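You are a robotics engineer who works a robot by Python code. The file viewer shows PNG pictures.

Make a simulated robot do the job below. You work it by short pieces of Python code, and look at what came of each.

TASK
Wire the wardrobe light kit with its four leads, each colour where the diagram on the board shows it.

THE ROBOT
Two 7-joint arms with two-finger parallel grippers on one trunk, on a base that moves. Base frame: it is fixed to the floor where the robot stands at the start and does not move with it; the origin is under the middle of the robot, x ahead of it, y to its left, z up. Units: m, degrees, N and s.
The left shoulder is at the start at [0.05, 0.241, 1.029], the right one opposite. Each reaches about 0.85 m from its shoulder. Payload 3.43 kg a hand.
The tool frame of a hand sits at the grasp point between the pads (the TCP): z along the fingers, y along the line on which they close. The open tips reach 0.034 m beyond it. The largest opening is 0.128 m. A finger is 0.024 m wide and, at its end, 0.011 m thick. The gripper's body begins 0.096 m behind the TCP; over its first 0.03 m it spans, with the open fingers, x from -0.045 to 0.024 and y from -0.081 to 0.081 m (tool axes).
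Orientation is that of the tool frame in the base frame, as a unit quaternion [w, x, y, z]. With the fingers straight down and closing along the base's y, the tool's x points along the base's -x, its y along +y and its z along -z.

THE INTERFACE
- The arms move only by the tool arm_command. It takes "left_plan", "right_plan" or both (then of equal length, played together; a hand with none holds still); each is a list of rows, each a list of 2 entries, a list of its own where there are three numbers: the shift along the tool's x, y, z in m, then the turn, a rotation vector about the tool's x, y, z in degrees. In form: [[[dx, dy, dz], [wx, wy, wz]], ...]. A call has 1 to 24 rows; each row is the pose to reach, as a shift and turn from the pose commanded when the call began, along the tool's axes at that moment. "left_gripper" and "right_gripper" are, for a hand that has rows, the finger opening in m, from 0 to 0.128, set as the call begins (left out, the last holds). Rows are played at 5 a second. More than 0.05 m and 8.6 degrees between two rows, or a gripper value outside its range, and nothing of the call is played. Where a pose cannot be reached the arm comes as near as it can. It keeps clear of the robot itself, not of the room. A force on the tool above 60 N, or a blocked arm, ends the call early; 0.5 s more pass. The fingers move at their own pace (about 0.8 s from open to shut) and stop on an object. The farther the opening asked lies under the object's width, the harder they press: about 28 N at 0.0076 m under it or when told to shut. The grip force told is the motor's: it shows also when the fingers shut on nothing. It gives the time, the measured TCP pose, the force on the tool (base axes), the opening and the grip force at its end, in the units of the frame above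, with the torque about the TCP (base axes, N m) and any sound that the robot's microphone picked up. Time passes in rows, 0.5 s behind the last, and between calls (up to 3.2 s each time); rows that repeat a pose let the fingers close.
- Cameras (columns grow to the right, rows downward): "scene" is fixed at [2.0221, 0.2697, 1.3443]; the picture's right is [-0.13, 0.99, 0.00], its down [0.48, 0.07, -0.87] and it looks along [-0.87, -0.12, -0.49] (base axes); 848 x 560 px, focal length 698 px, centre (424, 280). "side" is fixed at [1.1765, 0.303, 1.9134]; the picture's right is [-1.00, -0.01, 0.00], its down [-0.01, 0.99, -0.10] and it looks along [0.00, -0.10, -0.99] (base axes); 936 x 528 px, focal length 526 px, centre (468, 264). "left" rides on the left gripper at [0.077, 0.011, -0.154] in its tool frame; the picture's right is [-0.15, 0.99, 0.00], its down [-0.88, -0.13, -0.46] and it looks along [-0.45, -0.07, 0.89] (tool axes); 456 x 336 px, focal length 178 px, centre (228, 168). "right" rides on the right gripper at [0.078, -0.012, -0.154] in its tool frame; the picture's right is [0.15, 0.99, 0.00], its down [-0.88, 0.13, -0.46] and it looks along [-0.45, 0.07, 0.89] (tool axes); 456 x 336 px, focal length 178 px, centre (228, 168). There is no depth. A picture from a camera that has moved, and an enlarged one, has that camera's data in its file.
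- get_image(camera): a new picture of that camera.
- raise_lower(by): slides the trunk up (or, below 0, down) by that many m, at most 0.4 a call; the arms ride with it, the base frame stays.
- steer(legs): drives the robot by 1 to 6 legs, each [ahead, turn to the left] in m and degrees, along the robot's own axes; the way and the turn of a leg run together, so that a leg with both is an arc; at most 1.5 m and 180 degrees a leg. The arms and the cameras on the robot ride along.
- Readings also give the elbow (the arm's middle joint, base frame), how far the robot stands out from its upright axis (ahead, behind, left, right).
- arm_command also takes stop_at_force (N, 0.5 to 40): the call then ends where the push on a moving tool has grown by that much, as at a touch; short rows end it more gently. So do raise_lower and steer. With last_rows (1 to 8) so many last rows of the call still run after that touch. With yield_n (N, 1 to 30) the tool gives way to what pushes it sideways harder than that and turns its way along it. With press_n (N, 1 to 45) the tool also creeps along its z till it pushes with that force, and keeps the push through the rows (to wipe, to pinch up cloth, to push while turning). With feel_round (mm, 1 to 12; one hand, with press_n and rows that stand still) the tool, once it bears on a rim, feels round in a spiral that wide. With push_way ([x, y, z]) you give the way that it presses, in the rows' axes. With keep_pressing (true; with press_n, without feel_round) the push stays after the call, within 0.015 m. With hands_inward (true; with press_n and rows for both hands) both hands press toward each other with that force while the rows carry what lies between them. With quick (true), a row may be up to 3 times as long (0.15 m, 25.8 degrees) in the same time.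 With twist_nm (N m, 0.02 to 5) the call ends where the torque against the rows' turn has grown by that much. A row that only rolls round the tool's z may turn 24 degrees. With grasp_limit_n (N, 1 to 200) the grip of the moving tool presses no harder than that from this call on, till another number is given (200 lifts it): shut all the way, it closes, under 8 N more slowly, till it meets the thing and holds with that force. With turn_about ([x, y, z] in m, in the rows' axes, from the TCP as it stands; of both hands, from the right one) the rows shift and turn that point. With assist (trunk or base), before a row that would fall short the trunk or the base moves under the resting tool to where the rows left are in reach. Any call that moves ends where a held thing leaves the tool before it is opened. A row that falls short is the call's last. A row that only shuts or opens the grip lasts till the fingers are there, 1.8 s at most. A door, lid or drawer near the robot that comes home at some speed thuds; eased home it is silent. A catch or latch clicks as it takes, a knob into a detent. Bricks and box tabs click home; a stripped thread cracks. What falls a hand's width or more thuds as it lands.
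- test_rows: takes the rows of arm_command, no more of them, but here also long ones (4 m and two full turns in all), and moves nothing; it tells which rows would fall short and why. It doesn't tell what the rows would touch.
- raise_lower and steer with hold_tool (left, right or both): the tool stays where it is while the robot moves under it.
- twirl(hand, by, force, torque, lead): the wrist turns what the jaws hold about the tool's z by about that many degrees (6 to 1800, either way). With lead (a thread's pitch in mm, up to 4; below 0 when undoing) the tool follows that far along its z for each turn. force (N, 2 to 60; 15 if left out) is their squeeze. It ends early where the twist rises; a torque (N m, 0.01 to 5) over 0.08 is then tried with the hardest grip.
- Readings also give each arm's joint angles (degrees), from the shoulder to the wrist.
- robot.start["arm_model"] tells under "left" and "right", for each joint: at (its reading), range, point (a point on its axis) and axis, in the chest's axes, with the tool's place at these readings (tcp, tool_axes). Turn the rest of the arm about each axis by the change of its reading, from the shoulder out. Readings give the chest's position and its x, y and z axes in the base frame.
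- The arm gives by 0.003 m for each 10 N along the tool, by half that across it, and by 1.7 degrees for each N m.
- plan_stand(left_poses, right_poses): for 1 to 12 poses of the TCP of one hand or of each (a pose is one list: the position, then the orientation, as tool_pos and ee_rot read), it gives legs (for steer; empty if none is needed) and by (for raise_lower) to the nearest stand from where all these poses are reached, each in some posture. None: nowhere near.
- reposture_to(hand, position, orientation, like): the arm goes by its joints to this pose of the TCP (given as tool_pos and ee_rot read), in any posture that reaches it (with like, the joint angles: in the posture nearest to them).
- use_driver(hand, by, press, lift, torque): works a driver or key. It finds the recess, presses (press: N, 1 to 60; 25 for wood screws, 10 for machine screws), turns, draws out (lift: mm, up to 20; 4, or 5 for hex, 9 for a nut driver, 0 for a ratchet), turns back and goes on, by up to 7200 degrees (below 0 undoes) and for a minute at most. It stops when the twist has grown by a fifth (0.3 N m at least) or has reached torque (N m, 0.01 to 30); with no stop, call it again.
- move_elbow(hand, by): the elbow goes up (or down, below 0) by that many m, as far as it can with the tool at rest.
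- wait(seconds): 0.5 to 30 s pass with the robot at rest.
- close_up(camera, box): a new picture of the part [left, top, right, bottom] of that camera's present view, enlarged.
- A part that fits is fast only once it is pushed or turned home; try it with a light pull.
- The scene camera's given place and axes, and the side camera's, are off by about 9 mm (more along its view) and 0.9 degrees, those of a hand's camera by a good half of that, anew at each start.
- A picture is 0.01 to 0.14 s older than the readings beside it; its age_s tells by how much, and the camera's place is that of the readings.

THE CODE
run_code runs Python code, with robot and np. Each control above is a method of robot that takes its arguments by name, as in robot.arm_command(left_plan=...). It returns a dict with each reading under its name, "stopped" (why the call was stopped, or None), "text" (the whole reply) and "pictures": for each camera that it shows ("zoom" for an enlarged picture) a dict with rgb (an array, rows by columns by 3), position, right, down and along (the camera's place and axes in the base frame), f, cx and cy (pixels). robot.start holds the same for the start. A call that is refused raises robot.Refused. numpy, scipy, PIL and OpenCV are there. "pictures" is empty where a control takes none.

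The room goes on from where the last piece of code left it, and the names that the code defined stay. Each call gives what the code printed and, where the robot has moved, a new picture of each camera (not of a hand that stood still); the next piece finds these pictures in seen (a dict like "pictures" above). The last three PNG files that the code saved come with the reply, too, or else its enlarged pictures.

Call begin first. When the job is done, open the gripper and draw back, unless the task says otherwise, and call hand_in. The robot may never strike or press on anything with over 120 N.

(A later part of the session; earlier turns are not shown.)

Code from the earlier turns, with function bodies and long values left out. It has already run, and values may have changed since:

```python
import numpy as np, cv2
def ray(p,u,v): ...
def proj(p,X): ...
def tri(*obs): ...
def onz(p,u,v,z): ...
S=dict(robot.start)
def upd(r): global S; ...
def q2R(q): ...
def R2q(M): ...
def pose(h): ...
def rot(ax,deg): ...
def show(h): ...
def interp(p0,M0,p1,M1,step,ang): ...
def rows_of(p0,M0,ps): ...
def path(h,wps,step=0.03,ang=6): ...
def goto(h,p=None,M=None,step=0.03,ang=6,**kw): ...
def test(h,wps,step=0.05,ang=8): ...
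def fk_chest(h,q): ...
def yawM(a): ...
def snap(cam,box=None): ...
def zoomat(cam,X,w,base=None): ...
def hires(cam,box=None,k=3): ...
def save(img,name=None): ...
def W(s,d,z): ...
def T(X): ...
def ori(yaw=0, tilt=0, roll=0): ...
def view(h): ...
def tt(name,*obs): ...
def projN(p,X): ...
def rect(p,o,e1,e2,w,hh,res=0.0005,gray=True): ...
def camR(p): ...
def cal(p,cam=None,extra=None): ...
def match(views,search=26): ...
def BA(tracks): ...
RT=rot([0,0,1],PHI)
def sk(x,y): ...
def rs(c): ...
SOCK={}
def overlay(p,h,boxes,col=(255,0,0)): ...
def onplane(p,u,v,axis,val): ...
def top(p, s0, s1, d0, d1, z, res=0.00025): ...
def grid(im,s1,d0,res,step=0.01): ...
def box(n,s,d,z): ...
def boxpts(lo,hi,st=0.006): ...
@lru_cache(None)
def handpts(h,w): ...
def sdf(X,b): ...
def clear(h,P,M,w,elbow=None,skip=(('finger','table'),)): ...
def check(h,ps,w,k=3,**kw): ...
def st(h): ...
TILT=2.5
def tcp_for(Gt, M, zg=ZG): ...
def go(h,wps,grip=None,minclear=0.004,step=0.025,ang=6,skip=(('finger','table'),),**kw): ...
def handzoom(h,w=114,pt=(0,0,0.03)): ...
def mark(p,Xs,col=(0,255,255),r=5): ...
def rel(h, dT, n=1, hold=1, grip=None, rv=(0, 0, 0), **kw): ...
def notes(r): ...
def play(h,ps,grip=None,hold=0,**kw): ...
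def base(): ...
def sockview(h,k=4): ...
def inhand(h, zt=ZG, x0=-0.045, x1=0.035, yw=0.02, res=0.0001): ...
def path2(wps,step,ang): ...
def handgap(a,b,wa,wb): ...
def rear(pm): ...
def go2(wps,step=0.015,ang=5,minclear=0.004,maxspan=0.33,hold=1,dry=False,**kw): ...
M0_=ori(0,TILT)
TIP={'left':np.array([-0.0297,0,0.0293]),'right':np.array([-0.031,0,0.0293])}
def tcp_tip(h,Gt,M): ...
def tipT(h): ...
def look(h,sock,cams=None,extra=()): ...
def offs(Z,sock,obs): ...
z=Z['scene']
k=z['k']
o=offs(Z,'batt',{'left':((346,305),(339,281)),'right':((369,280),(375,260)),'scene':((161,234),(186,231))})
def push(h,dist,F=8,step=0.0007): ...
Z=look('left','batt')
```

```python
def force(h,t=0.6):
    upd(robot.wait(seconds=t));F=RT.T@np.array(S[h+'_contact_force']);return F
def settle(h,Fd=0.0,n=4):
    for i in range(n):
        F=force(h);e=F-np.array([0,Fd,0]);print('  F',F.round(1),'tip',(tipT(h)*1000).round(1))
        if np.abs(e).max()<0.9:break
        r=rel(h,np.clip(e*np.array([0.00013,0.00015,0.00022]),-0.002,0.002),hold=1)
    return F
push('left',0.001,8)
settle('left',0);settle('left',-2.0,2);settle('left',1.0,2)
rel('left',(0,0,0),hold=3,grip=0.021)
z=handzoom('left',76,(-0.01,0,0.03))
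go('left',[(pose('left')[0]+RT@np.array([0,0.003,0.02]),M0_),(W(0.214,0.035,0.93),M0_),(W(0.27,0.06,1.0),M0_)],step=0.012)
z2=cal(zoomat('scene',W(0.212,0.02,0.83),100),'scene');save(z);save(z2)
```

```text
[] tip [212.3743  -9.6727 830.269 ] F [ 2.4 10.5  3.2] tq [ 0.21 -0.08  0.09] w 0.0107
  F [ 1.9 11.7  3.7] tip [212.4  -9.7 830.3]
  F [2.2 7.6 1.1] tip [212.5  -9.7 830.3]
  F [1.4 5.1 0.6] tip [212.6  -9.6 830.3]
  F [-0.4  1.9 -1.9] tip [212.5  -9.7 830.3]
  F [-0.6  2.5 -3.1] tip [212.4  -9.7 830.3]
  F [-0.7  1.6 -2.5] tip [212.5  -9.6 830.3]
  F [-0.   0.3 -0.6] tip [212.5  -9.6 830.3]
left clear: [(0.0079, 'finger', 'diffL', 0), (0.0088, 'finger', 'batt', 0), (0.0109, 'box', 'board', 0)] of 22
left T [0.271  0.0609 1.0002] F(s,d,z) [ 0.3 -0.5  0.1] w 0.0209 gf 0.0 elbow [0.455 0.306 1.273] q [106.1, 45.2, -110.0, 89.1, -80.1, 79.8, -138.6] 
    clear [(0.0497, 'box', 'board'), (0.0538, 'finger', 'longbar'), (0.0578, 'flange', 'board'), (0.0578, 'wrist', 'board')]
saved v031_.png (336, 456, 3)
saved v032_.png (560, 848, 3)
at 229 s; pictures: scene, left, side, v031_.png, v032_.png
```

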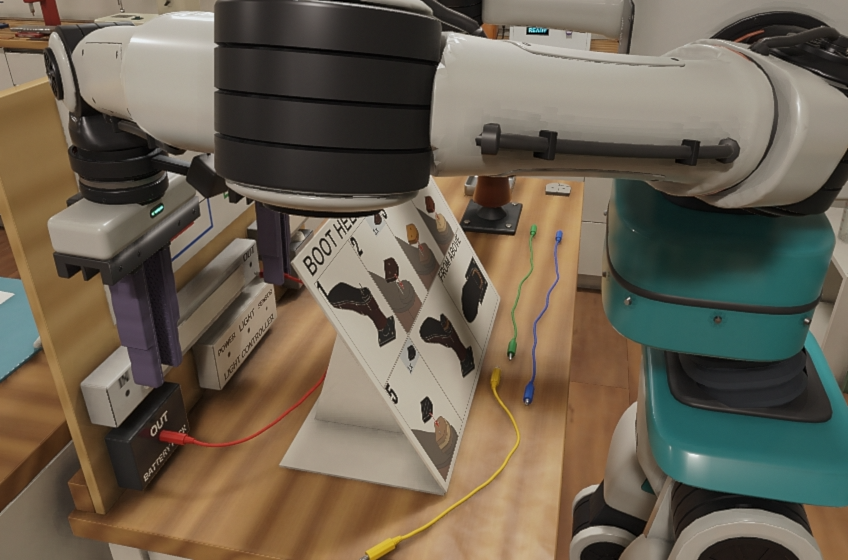

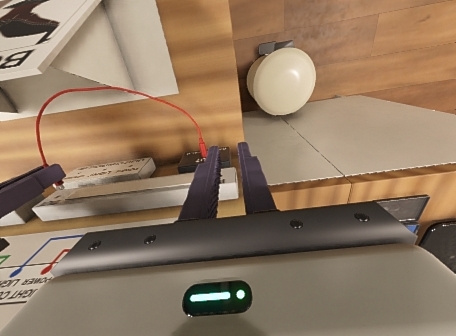

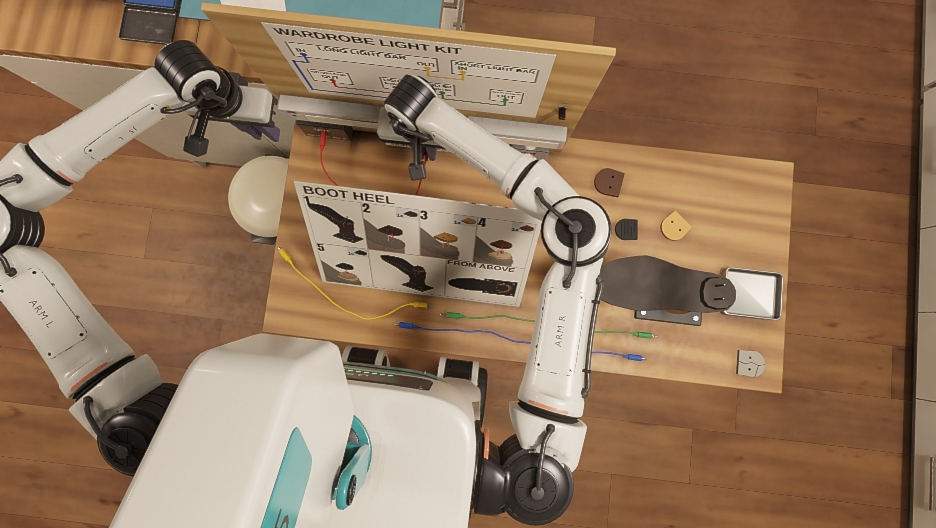

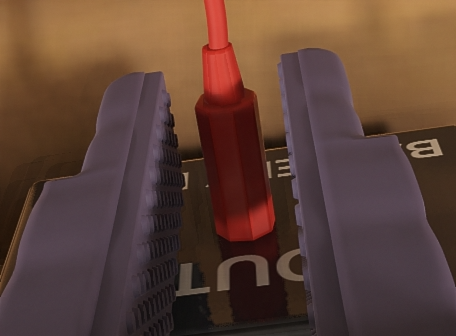

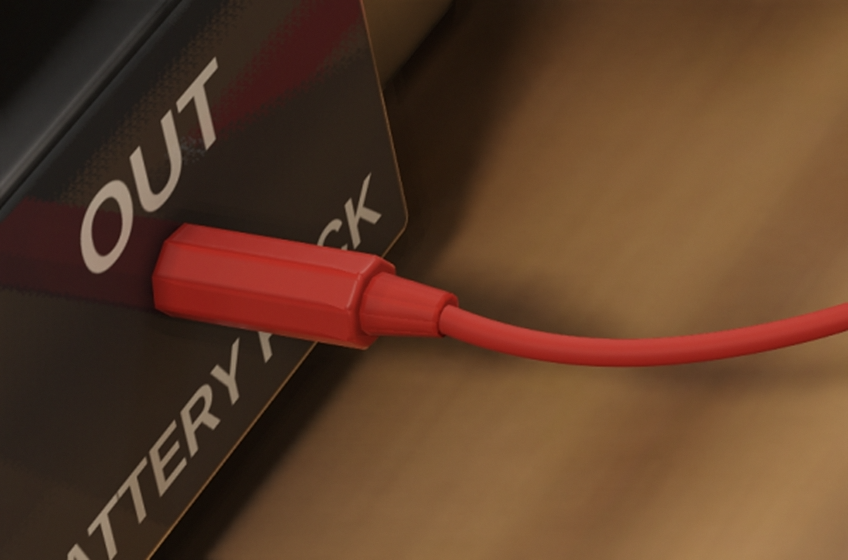

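```python
TIP['right']=np.array([-0.0305,0,0.0308])
go('left',[(W(0.255,0.045,0.97),M0_)])
wps=[(W(0.056,0.040,0.925),M0_),(tcp_tip('right',(0.056,0.007,0.86),M0_),M0_),(tcp_tip('right',(0.056,0.005,0.830),M0_),M0_)]
test('right',wps)
go('right',wps,step=0.008,hold=2)
Z=look('right','power')
```

```text
left clear: [(0.0296, 'finger', 'diffL', 4), (0.0315, 'finger', 'longbar', 4), (0.0334, 'box', 'board', 4)] of 5
left T [0.2558 0.0443 0.9698] F(s,d,z) [0.1 0.  0.2] w 0.0209 gf 0.2 elbow [0.434 0.287 1.262] q [102.0, 40.3, -110.3, 84.2, -81.2, 77.3, -138.4] 
    clear [(0.0295, 'finger', 'diffL'), (0.031, 'finger', 'longbar'), (0.0321, 'box', 'board'), (0.0353, 'wrist', 'board')]
every row is in reach
right clear: [(0.0096, 'cam', 'card', 13), (0.0201, 'box', 'longbar', 18), (0.0225, 'finger', 'diffL', 18)] of 19
right T [0.0561 0.038  0.8575] F(s,d,z) [ 0.6 -0.9 -0.3] w 0.0105 gf 28.5 elbow [-0.165  0.233  1.169] q [82.2, -9.4, -105.1, 44.2, -87.6, 73.5, -125.8] 
    clear [(0.0102, 'cam', 'card'), (0.0183, 'box', 'longbar'), (0.0225, 'body', 'longbar'), (0.0238, 'finger', 'diffL')]
right socket px [363.  329.1] tip px [376.1 268.5]
left socket px [371.5 305.3] tip px [363.6 265.4]
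scene socket px [156.4 218.4] tip px [199.5 238. ]
saved v033_.png (980, 1320, 3)
tip [0.0561 0.0062 0.828 ] socket [0.0557 0.     0.83  ]
at 234 s; pictures: scene, right, left, side, v033_.png
```

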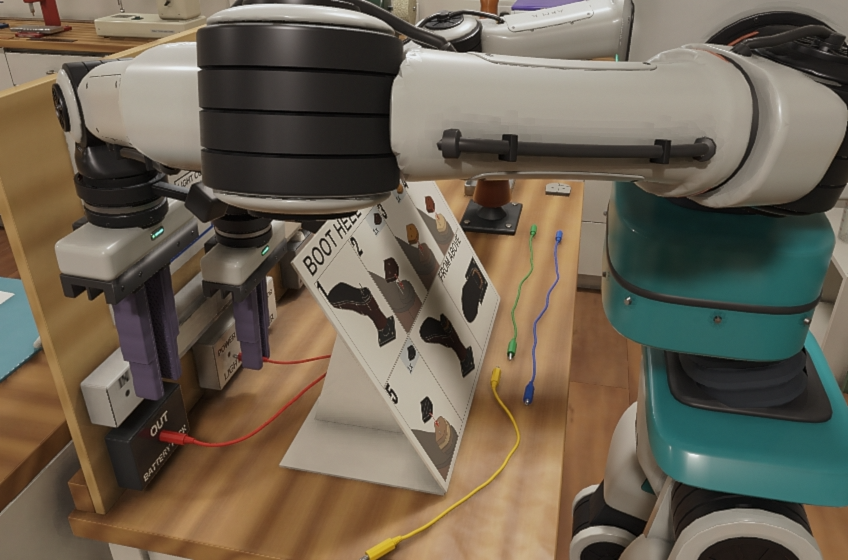

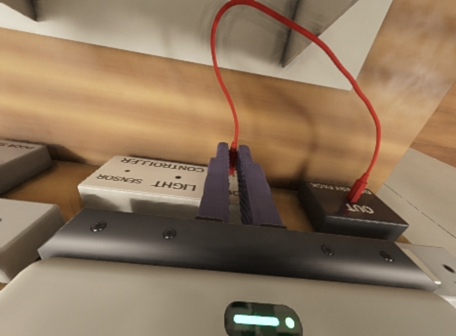

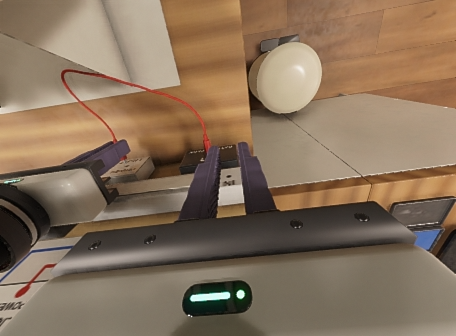

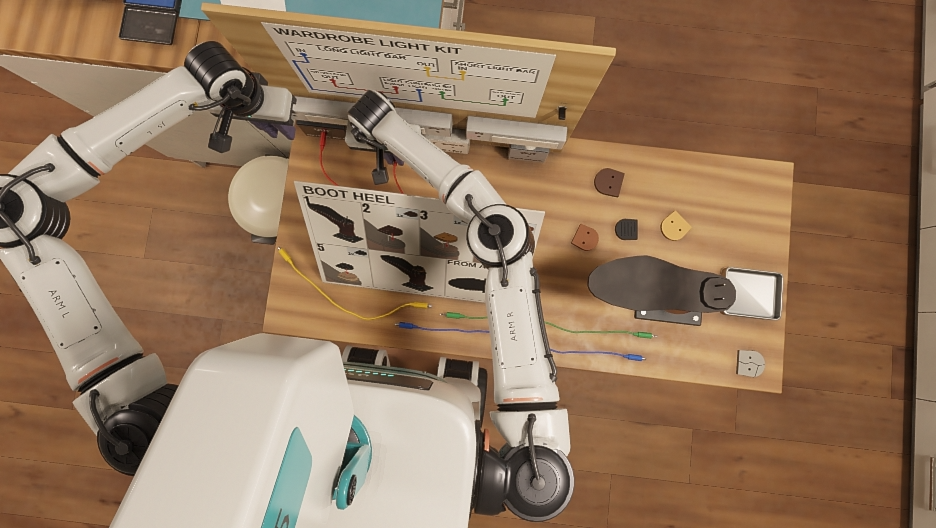

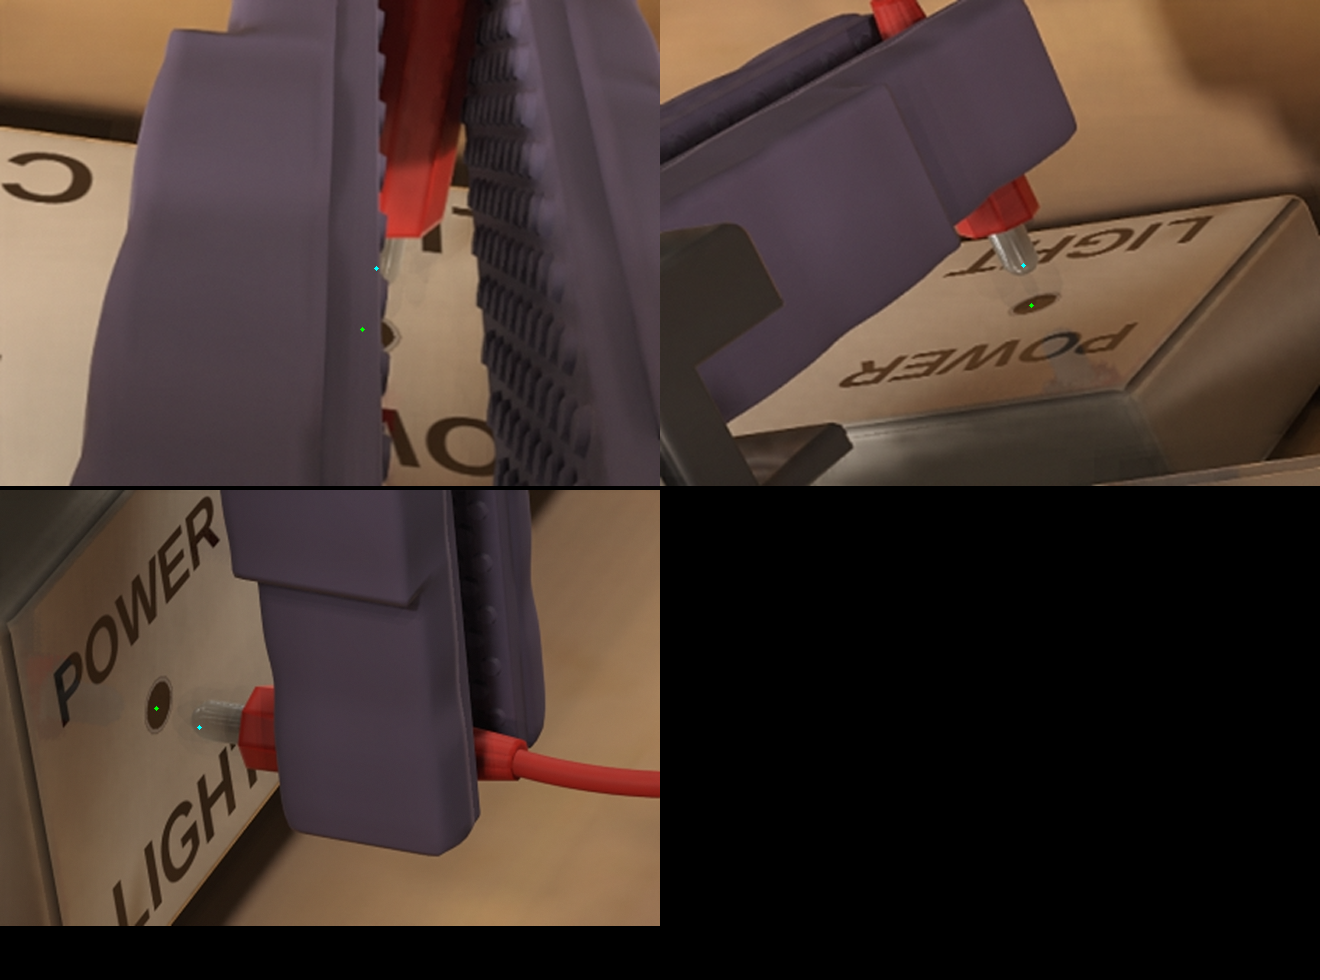

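```python
o=offs(Z,'power',{'right':((367,333),(373,270)),'left':((374,304),(361,267)),'scene':((159,215),(199,226))})
rel('right',(-o[0],0.002-o[1],-o[2]),n=2,hold=2)
Z=look('right','power')
```

```text
offset mm (s,d,z) [-0.3366  6.1197 -1.5936] res px [-0.3  4.4 -0.2 -0.5  4.4  3.1]
right socket px [361.6 310.7] tip px [377.1 285.9]
left socket px [368.  293.9] tip px [366.4 275.5]
scene socket px [168.6 224. ] tip px [186.6 232.1]
saved v034_.png (980, 1320, 3)
tip [0.0568 0.0032 0.8299] socket [0.0557 0.     0.83  ]
at 235 s; pictures: scene, right, side, v034_.png
```

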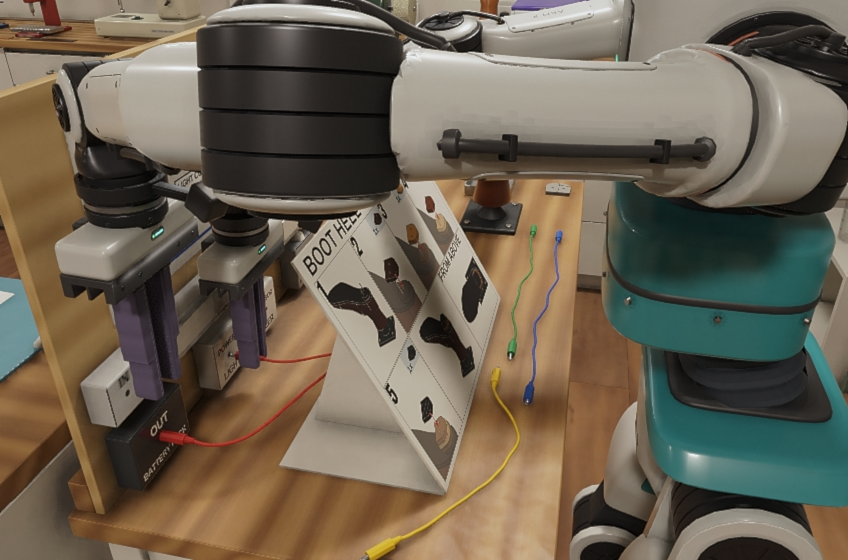

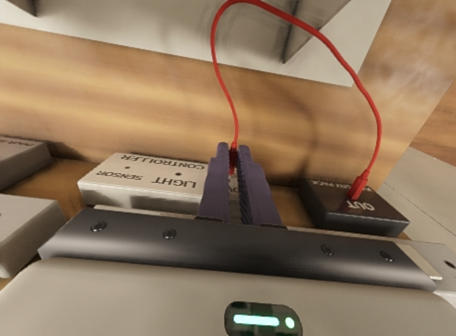

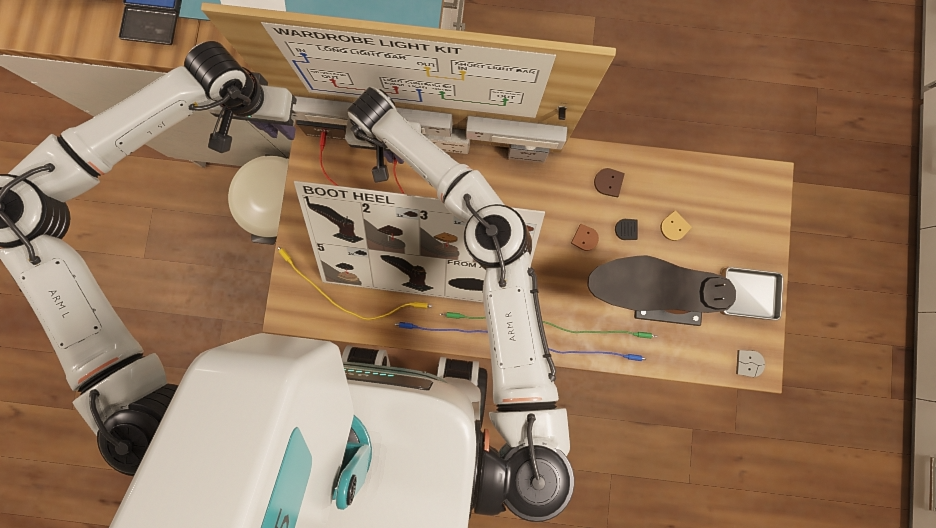

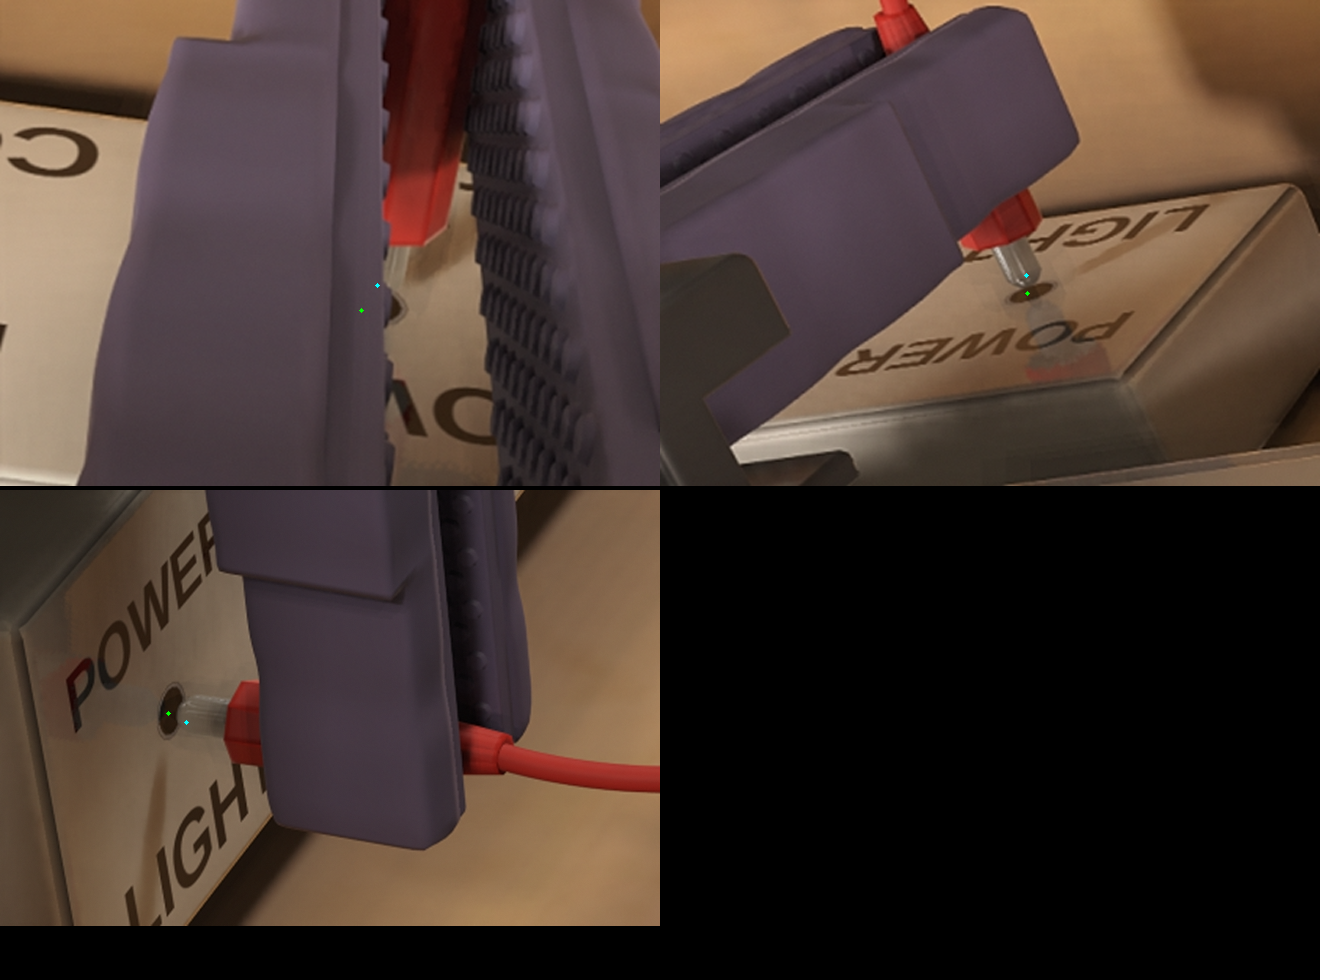

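```python
push('right',0.005,5)
F=force('right');print(F)
rel('right',(np.clip(F[0]*0.00015,-0.0006,0.0006),0,np.clip(F[2]*0.0002,-0.0006,0.0006)),hold=1)
push('right',0.005,14)
Z=look('right','power')
```

```text
[] tip [ 57.3144  -1.902  829.4394] F [-1.8  3.9  0.3] tq [ 0.07  0.06 -0.05] w 0.0105
[-1.6927  3.7463  0.4   ]
[] tip [ 56.8345  -5.2479 829.9188] F [-2.5  8.7  0.8] tq [ 0.26  0.06 -0.03] w 0.0105
right socket px [367.5 277.3] tip px [371.4 321.8]
left socket px [357.1 270.8] tip px [377.9 297.7]
scene socket px [196.9 228.7] tip px [157.3 229.2]
saved v035_.png (980, 1320, 3)
tip [ 0.0568 -0.0052  0.8299] socket [0.0557 0.     0.83  ]
at 240 s; pictures: scene, right, side, v035_.png
```

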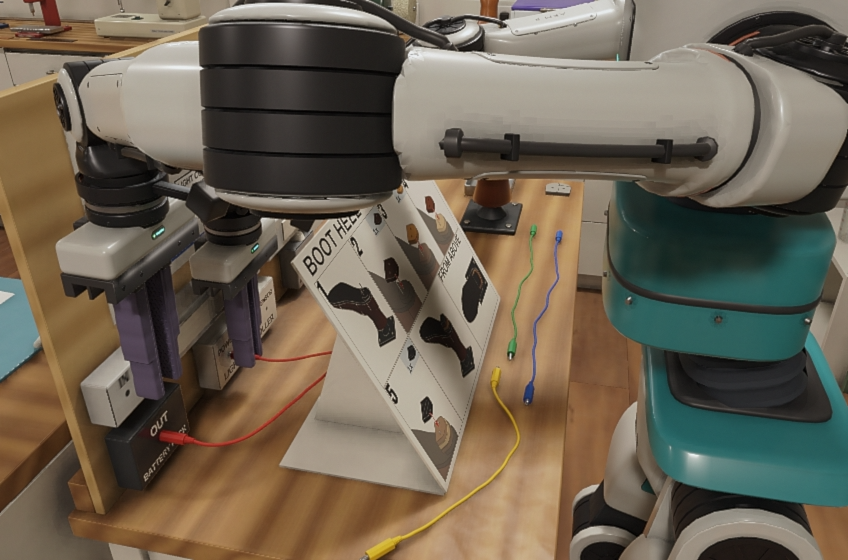

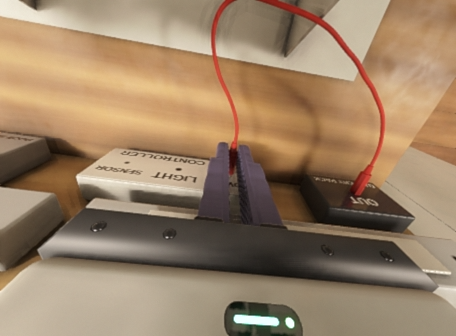

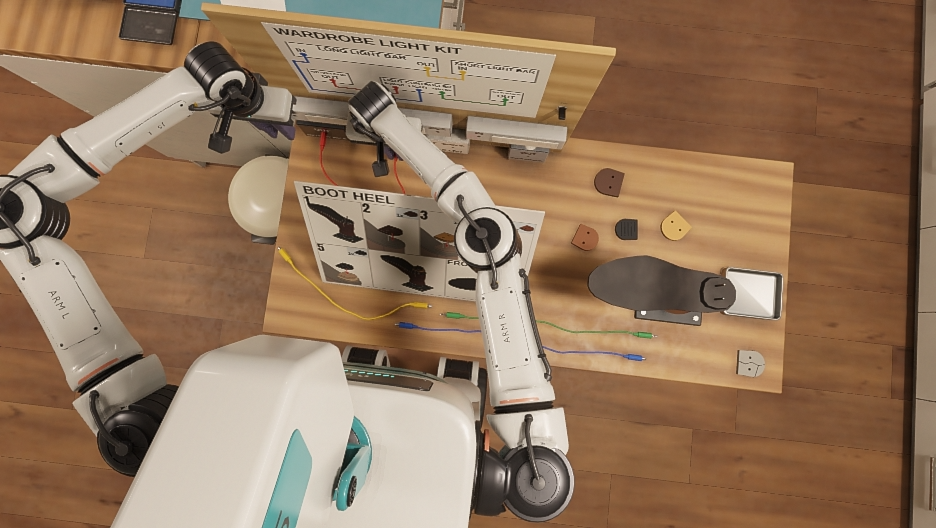

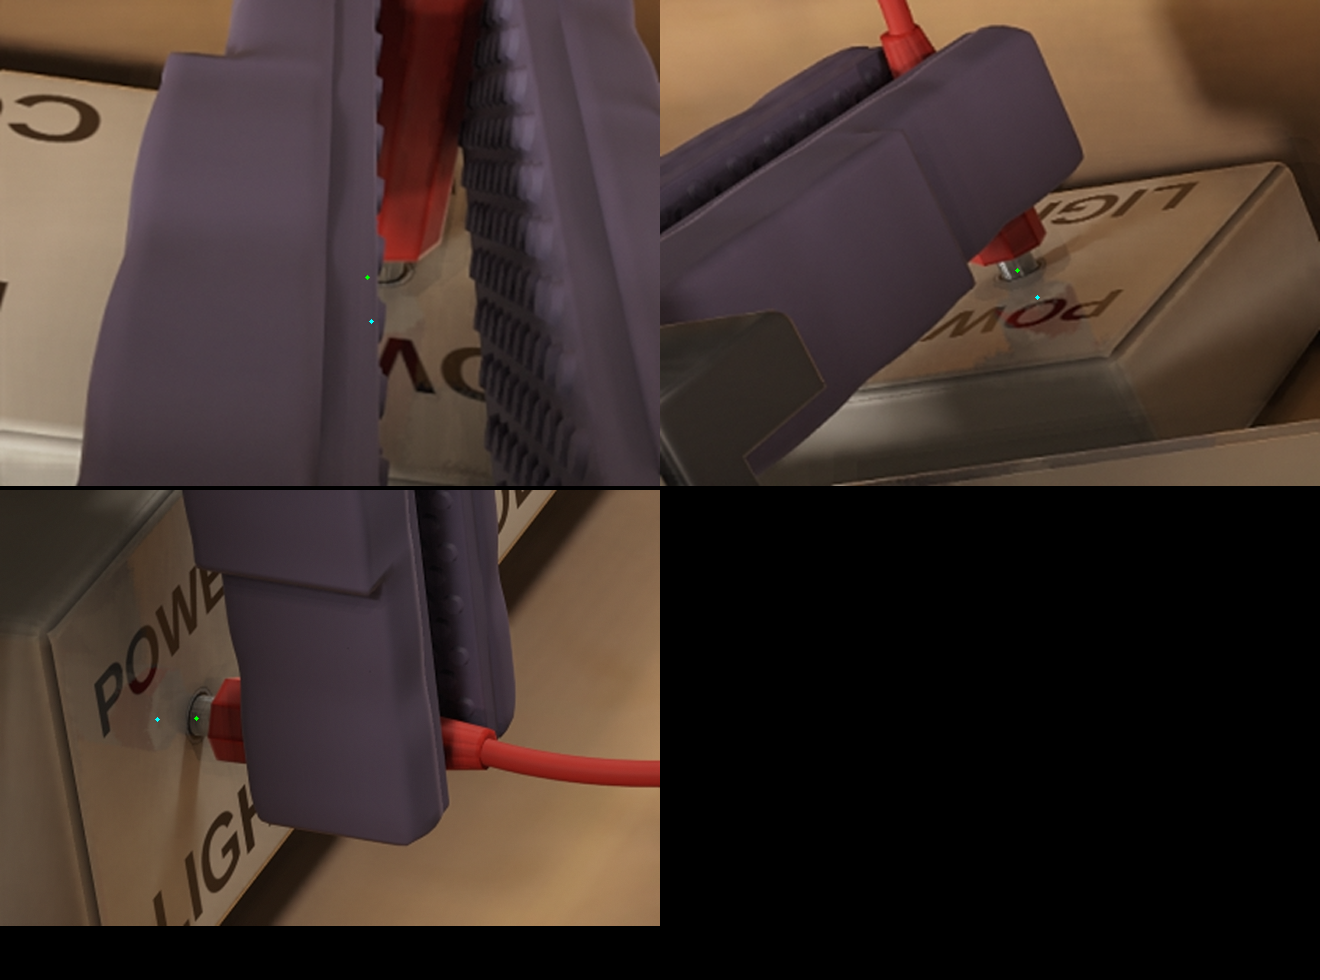

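```python
st('right');base()
rel('right',(-0.0003,0,0),hold=0)
push('right',0.0045,12);st('right')
Z=look('right','power')
```

```text
right T [0.057  0.0262 0.8597] F(s,d,z) [-2.5  8.7  0.8] w 0.0105 gf 28.2 elbow [-0.149  0.239  1.165] q [81.3, -12.6, -104.4, 36.0, -86.5, 74.9, -130.8] 
    clear [(0.0115, 'finger', 'diffL'), (0.0131, 'finger', 'ctrl'), (0.0135, 'box', 'board'), (0.0153, 'finger', 'longbar')]
chest [0.0066 0.5848 1.218 ] heading rel -0.18 trunk [-0.386, 0.015] None
['heard: snap']
['heard: snap'] tip [ 55.4661  -8.1073 830.618 ] F [-2.4  8.3  0.7] tq [ 0.26  0.07 -0.07] w 0.0105
right T [0.0556 0.0234 0.8604] F(s,d,z) [-2.4  8.3  0.7] w 0.0105 gf 28.5 elbow [-0.146  0.24   1.166] q [81.1, -13.5, -104.2, 33.9, -86.3, 75.1, -132.2] 
    clear [(0.0086, 'finger', 'diffL'), (0.0102, 'finger', 'ctrl'), (0.0106, 'box', 'board'), (0.0124, 'finger', 'longbar')]
right socket px [376.9 263.2] tip px [363.3 334. ]
left socket px [358. 261.] tip px [376.1 306.4]
scene socket px [205.6 234.8] tip px [150.6 222.7]
saved v036_.png (980, 1320, 3)
tip [ 0.0555 -0.0081  0.8306] socket [0.0557 0.     0.83  ]
at 243 s; pictures: scene, right, side, v036_.png
```

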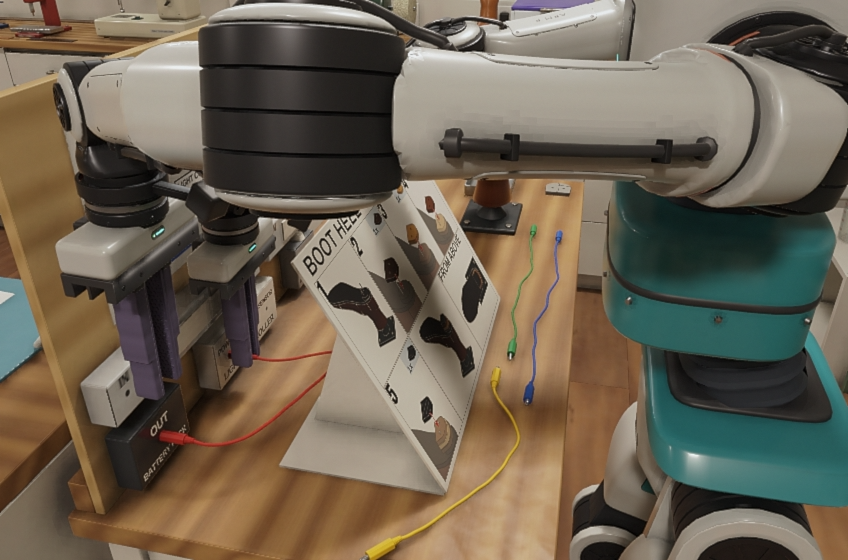

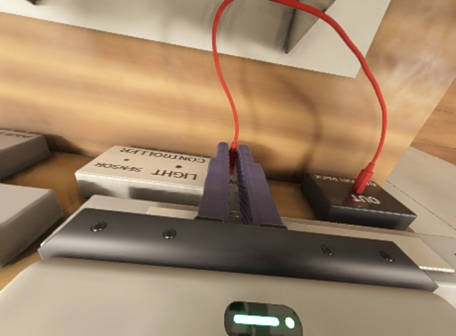

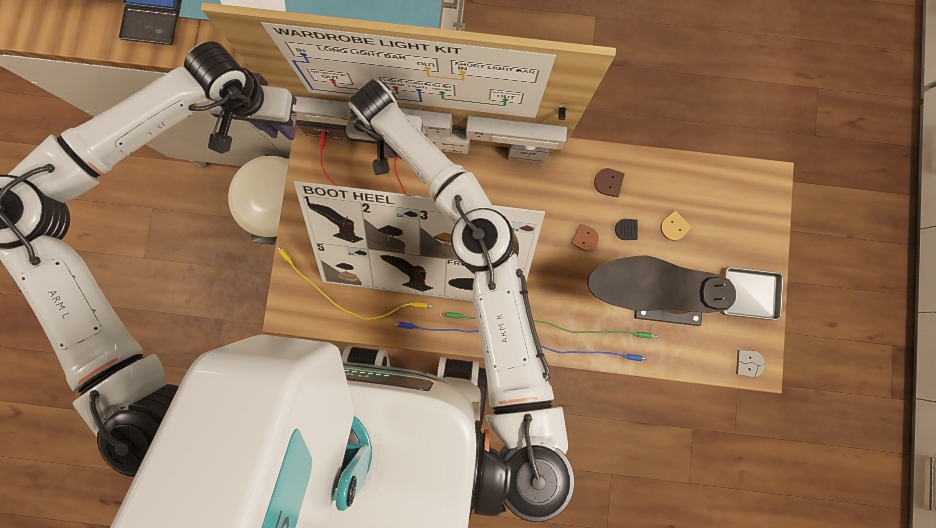

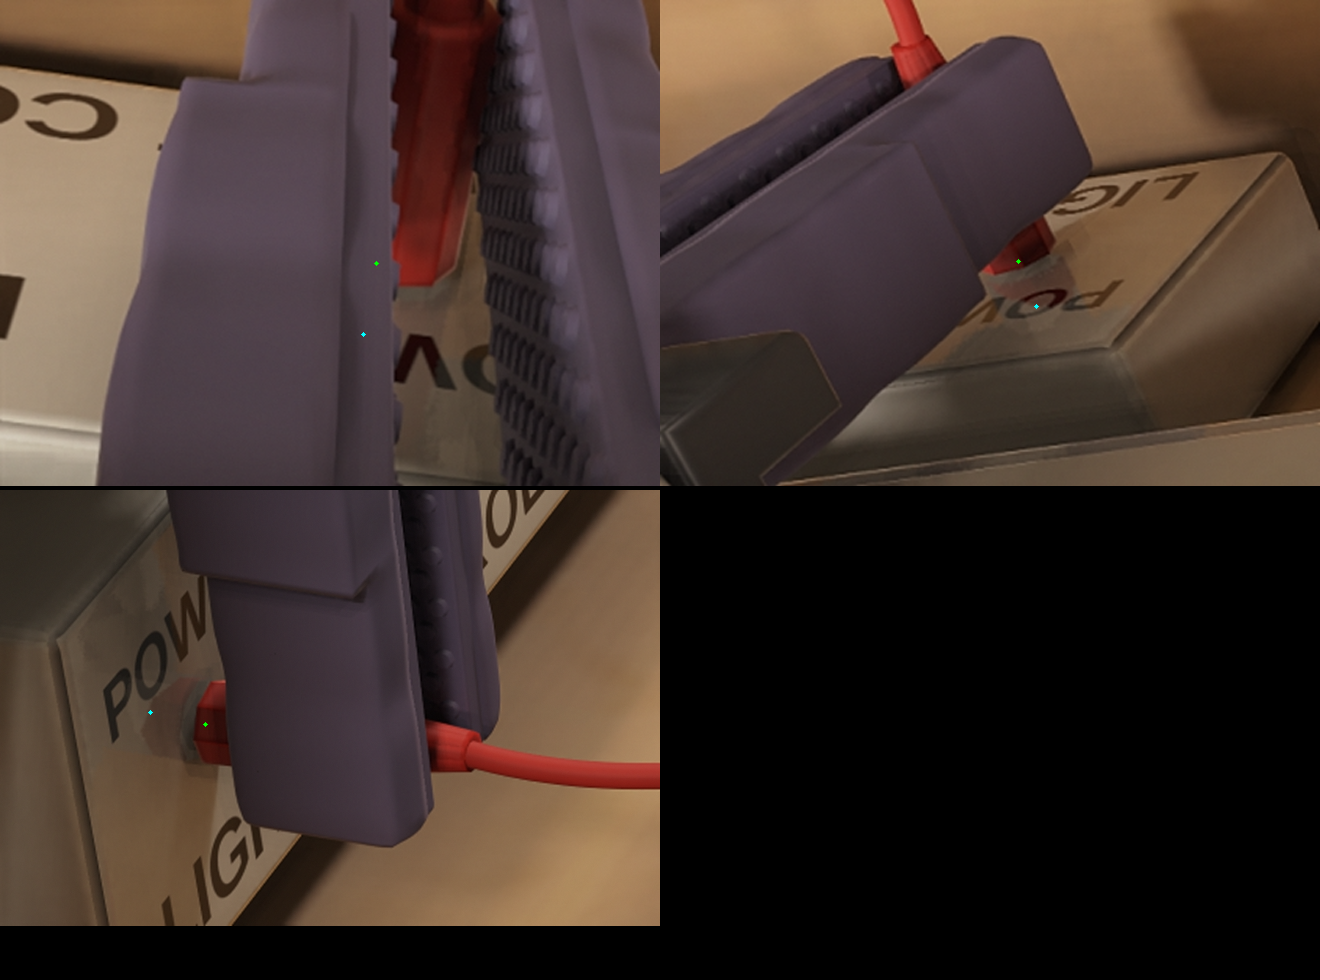

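```python
push('right',0.0025,7,step=0.0005);print(force('right'))
Z=look('right','power')
```

```text
[] tip [ 56.3011  -8.5044 829.6831] F [-2.8 11.4  0.1] tq [ 0.29  0.05 -0.06] w 0.0105
[-2.502  11.6047 -1.4   ]
right socket px [372.5 264. ] tip px [366.9 333.4]
left socket px [353.3 262.6] tip px [380.3 305.7]
scene socket px [207.5 230.1] tip px [148.4 227.5]
saved v037_.png (980, 1320, 3)
tip [ 0.0563 -0.0084  0.8296] socket [0.0557 0.     0.83  ]
at 245 s; pictures: scene, side, v037_.png
```

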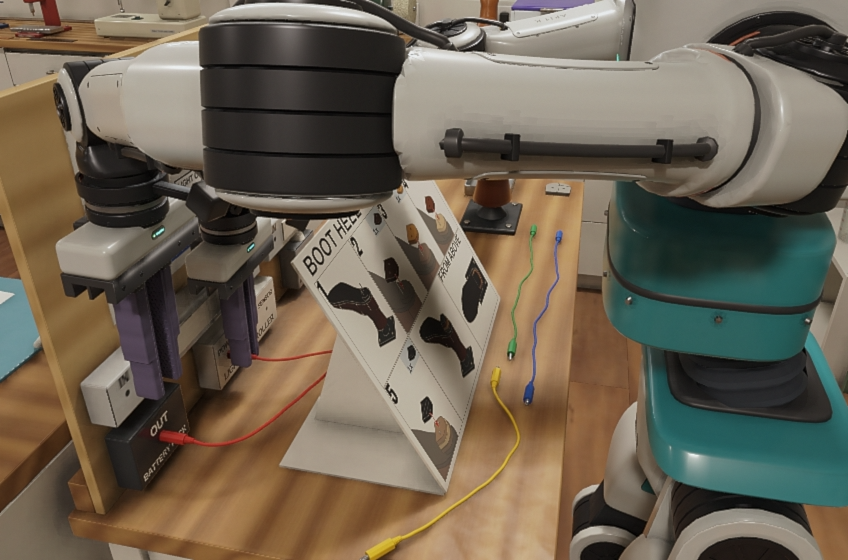

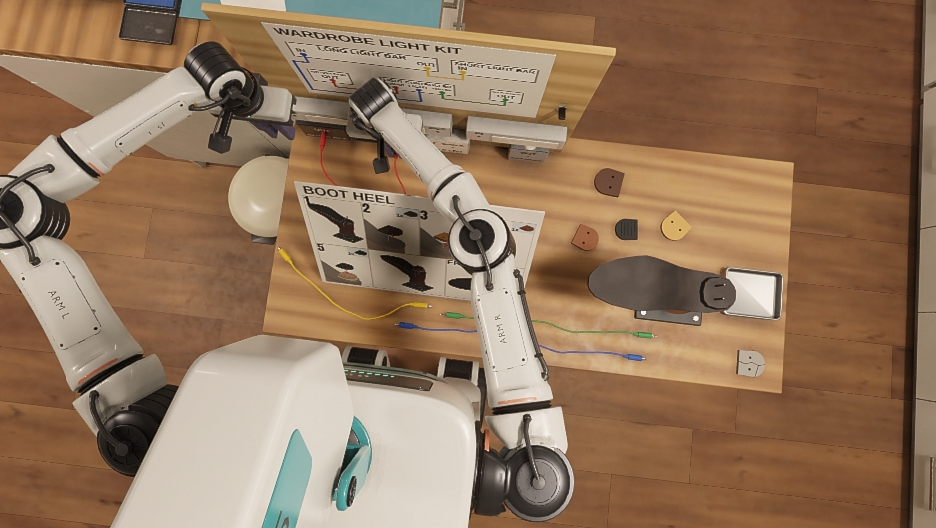

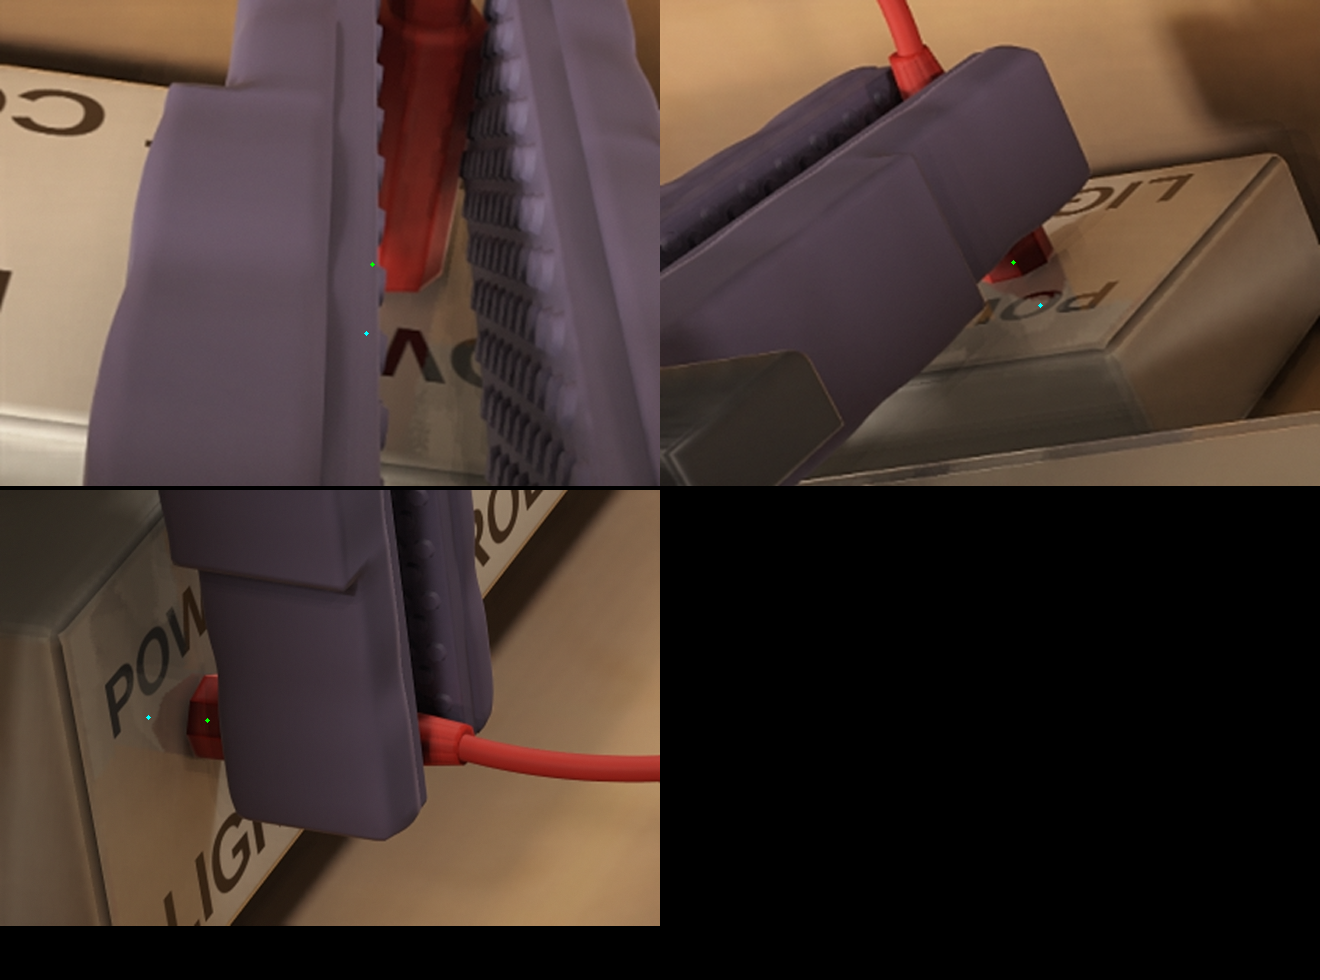

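```python
def settle(h,Fd=0.0,n=5):
    for i in range(n):
        F=force(h);e=F-np.array([0,Fd,0]);print('  F',F.round(1),'tip',(tipT(h)*1000).round(1))
        if np.abs(e).max()<0.9:break
        r=rel(h,np.clip(e*np.array([0.00013,0.00025,0.00015]),-0.002,0.002),hold=1)
    return F
settle('right',-2.0,6);settle('right',2.0,3)
rel('right',(0,0,0),hold=3,grip=0.021)
go('right',[(pose('right')[0]+RT@np.array([0,0.004,0.02]),M0_),(W(0.056,0.035,0.93),M0_),(W(0.0,0.07,1.02),M0_),(W(-0.12,0.10,1.12),ori(-30,TILT))],step=0.015)
go('left',[(W(0.25,0.10,1.12),ori(30,TILT))])
z2=cal(zoomat('scene',W(0.12,0.04,0.83),220),'scene');save(z2)
```

```text
F [-2.4 11.  -0.5] tip [ 56.3  -8.4 829.6]
  F [-2.5  8.2  0.5] tip [ 56.3  -8.5 829.8]
  F [ 0.   3.6 -2.6] tip [ 56.4  -8.5 829.7]
  F [ 0.   2.7 -1. ] tip [ 56.4  -8.5 829.8]
  F [ 1.7  1.8 -0.6] tip [ 56.2  -8.4 829.7]
  F [ 1.4 -1.9 -0.7] tip [ 55.5  -9.1 828.6]
  F [ 1.9 -2.1 -0.4] tip [ 55.5  -9.1 828.6]
  F [1.  1.  0.3] tip [ 55.4  -9.2 828.7]
  F [0.6 0.2 0.4] tip [ 55.4  -9.2 828.7]
right clear: [(0.0077, 'finger', 'diffL', 0), (0.0089, 'finger', 'ctrl', 0), (0.0105, 'box', 'board', 0)] of 44
right T [-0.1184  0.1006  1.1196] F(s,d,z) [-1.  -0.2 -0.7] w 0.0204 gf 0.1 elbow [-0.359  0.273  1.323] q [112.6, 27.7, -95.8, 88.5, -73.1, 95.7, -89.3] 
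    clear [(0.0525, 'finger', 'card'), (0.076, 'body', 'board'), (0.078, 'box', 'board'), (0.1043, 'finger', 'board')]
left clear: [(0.0329, 'finger', 'diffL', 0), (0.033, 'finger', 'longbar', 0), (0.034, 'box', 'board', 0)] of 21
left T [0.2499 0.1013 1.1217] F(s,d,z) [ 0.8 -0.9  0.5] w 0.0209 gf 0.2 elbow [0.45  0.326 1.33 ] q [120.6, 44.4, -106.7, 93.5, -70.8, 93.4, -103.3] 
    clear [(0.0771, 'body', 'board'), (0.0788, 'box', 'board'), (0.0812, 'finger', 'card'), (0.105, 'finger', 'board')]
saved v038_.png (560, 848, 3)
at 264 s; pictures: scene, right, left, side, v038_.png
```

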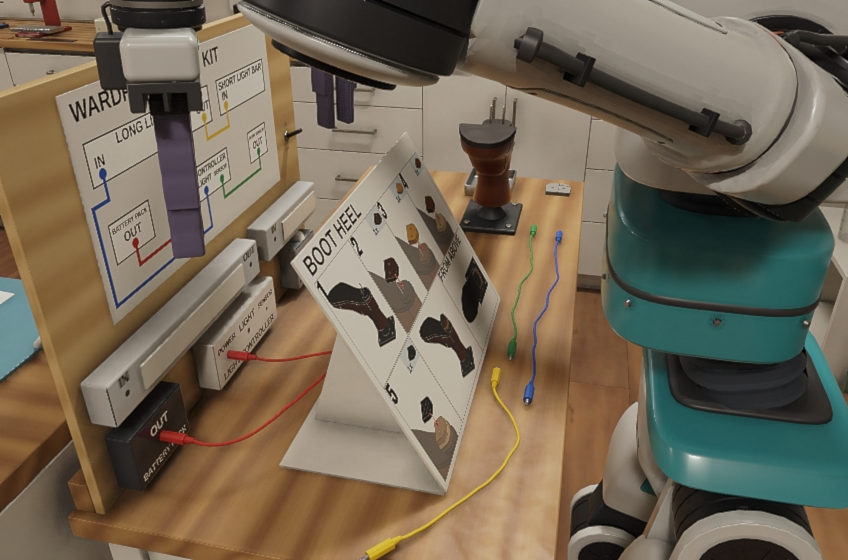

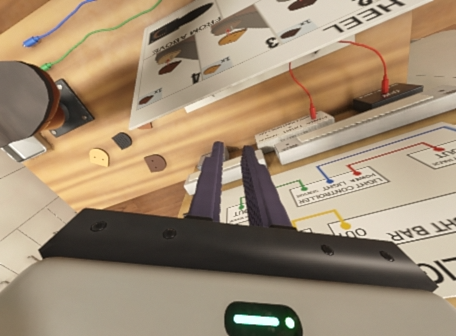

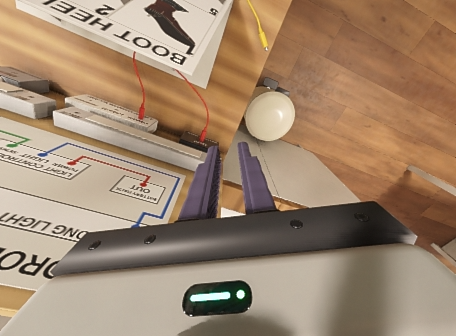

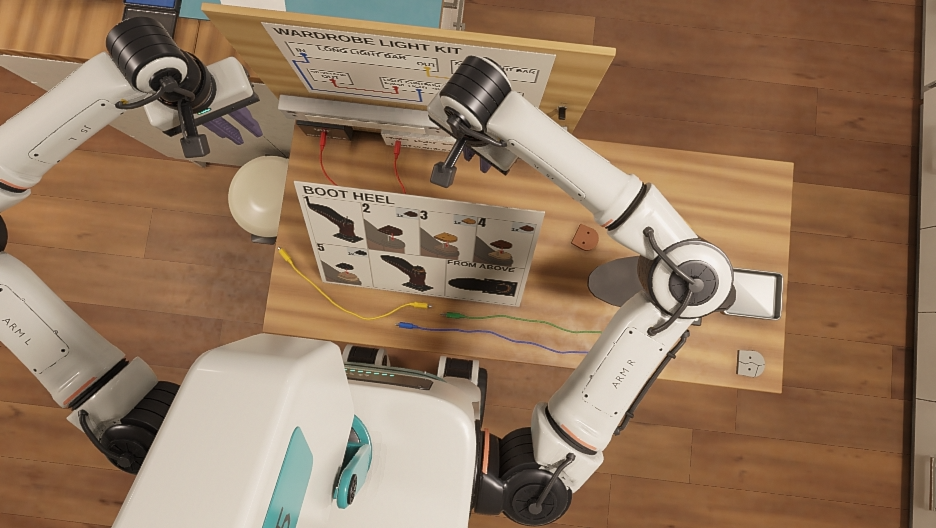

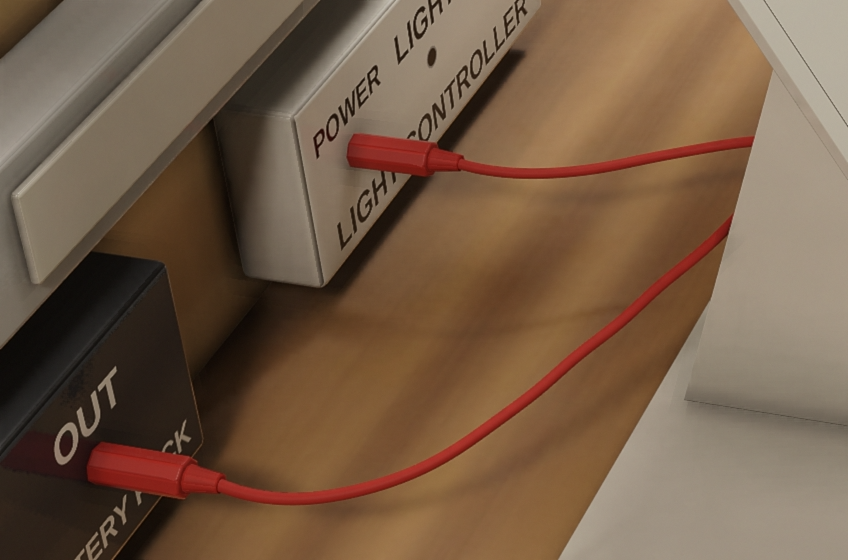

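```python
def plugbox(n):
    s,_,z=SOCK[n];box('plug_'+n,(s-0.006,s+0.006),(0,0.05),(z-0.006,z+0.006))
plugbox('batt');plugbox('power')
go('left',[(W(0.20,0.22,1.16),ori(70,8))]);go('right',[(W(-0.22,0.22,1.16),ori(-70,8))])
r=upd(robot.steer(legs=[[-0.22,0],[0,-40],[0.16,0],[0,40]]));print(notes(r));c,hd=base();st('left');st('right')
```

```text
left clear: [(0.0628, 'finger', 'card', 7), (0.0826, 'body', 'board', 0), (0.0861, 'box', 'board', 0)] of 17
left T [0.2013 0.2182 1.159 ] F(s,d,z) [ 0.6  0.4 -0.7] w 0.0209 gf 0.1 elbow [0.443 0.358 1.379] q [134.5, 42.7, -106.5, 115.6, -60.5, 96.2, -41.8] 
    clear [(0.0873, 'finger', 'card'), (0.1636, 'finger', 'ribL'), (0.1822, 'body', 'board'), (0.2037, 'body', 'card')]
right clear: [(0.0476, 'finger', 'card', 3), (0.0805, 'body', 'board', 0), (0.0839, 'box', 'board', 0)] of 21
right T [-0.2202  0.2208  1.1606] F(s,d,z) [-0.1 -1.2 -0.2] w 0.0204 gf 0.0 elbow [-0.459  0.358  1.339] q [126.1, 49.5, -96.4, 116.6, -65.1, 104.1, -43.3] 
    clear [(0.0893, 'finger', 'card'), (0.1492, 'finger', 'ribR'), (0.1494, 'finger', 'boot'), (0.1846, 'body', 'board')]
[]
chest [-0.0957  0.6816  1.2158] heading rel -0.47 trunk [-0.386, 0.015] None
left T [0.0956 0.3164 1.1592] F(s,d,z) [-0.1  0.3 -1. ] w 0.0209 gf 0.0 elbow [0.339 0.453 1.381] q [134.3, 42.7, -106.4, 115.7, -60.6, 96.1, -41.8] 
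    clear [(0.1543, 'finger', 'card'), (0.1707, 'finger', 'ribL'), (0.2276, 'body', 'card'), (0.2458, 'box', 'card')]
right T [-0.3248  0.319   1.1612] F(s,d,z) [ 0.3  0.1 -0.1] w 0.0204 gf 0.1 elbow [-0.56   0.459  1.343] q [127.2, 49.2, -97.9, 116.2, -64.6, 103.5, -43.8] 
    clear [(0.1216, 'finger', 'boot'), (0.1791, 'finger', 'card'), (0.2059, 'finger', 'pins'), (0.2321, 'body', 'card')]
at 274 s; pictures: scene, right, left, side
```

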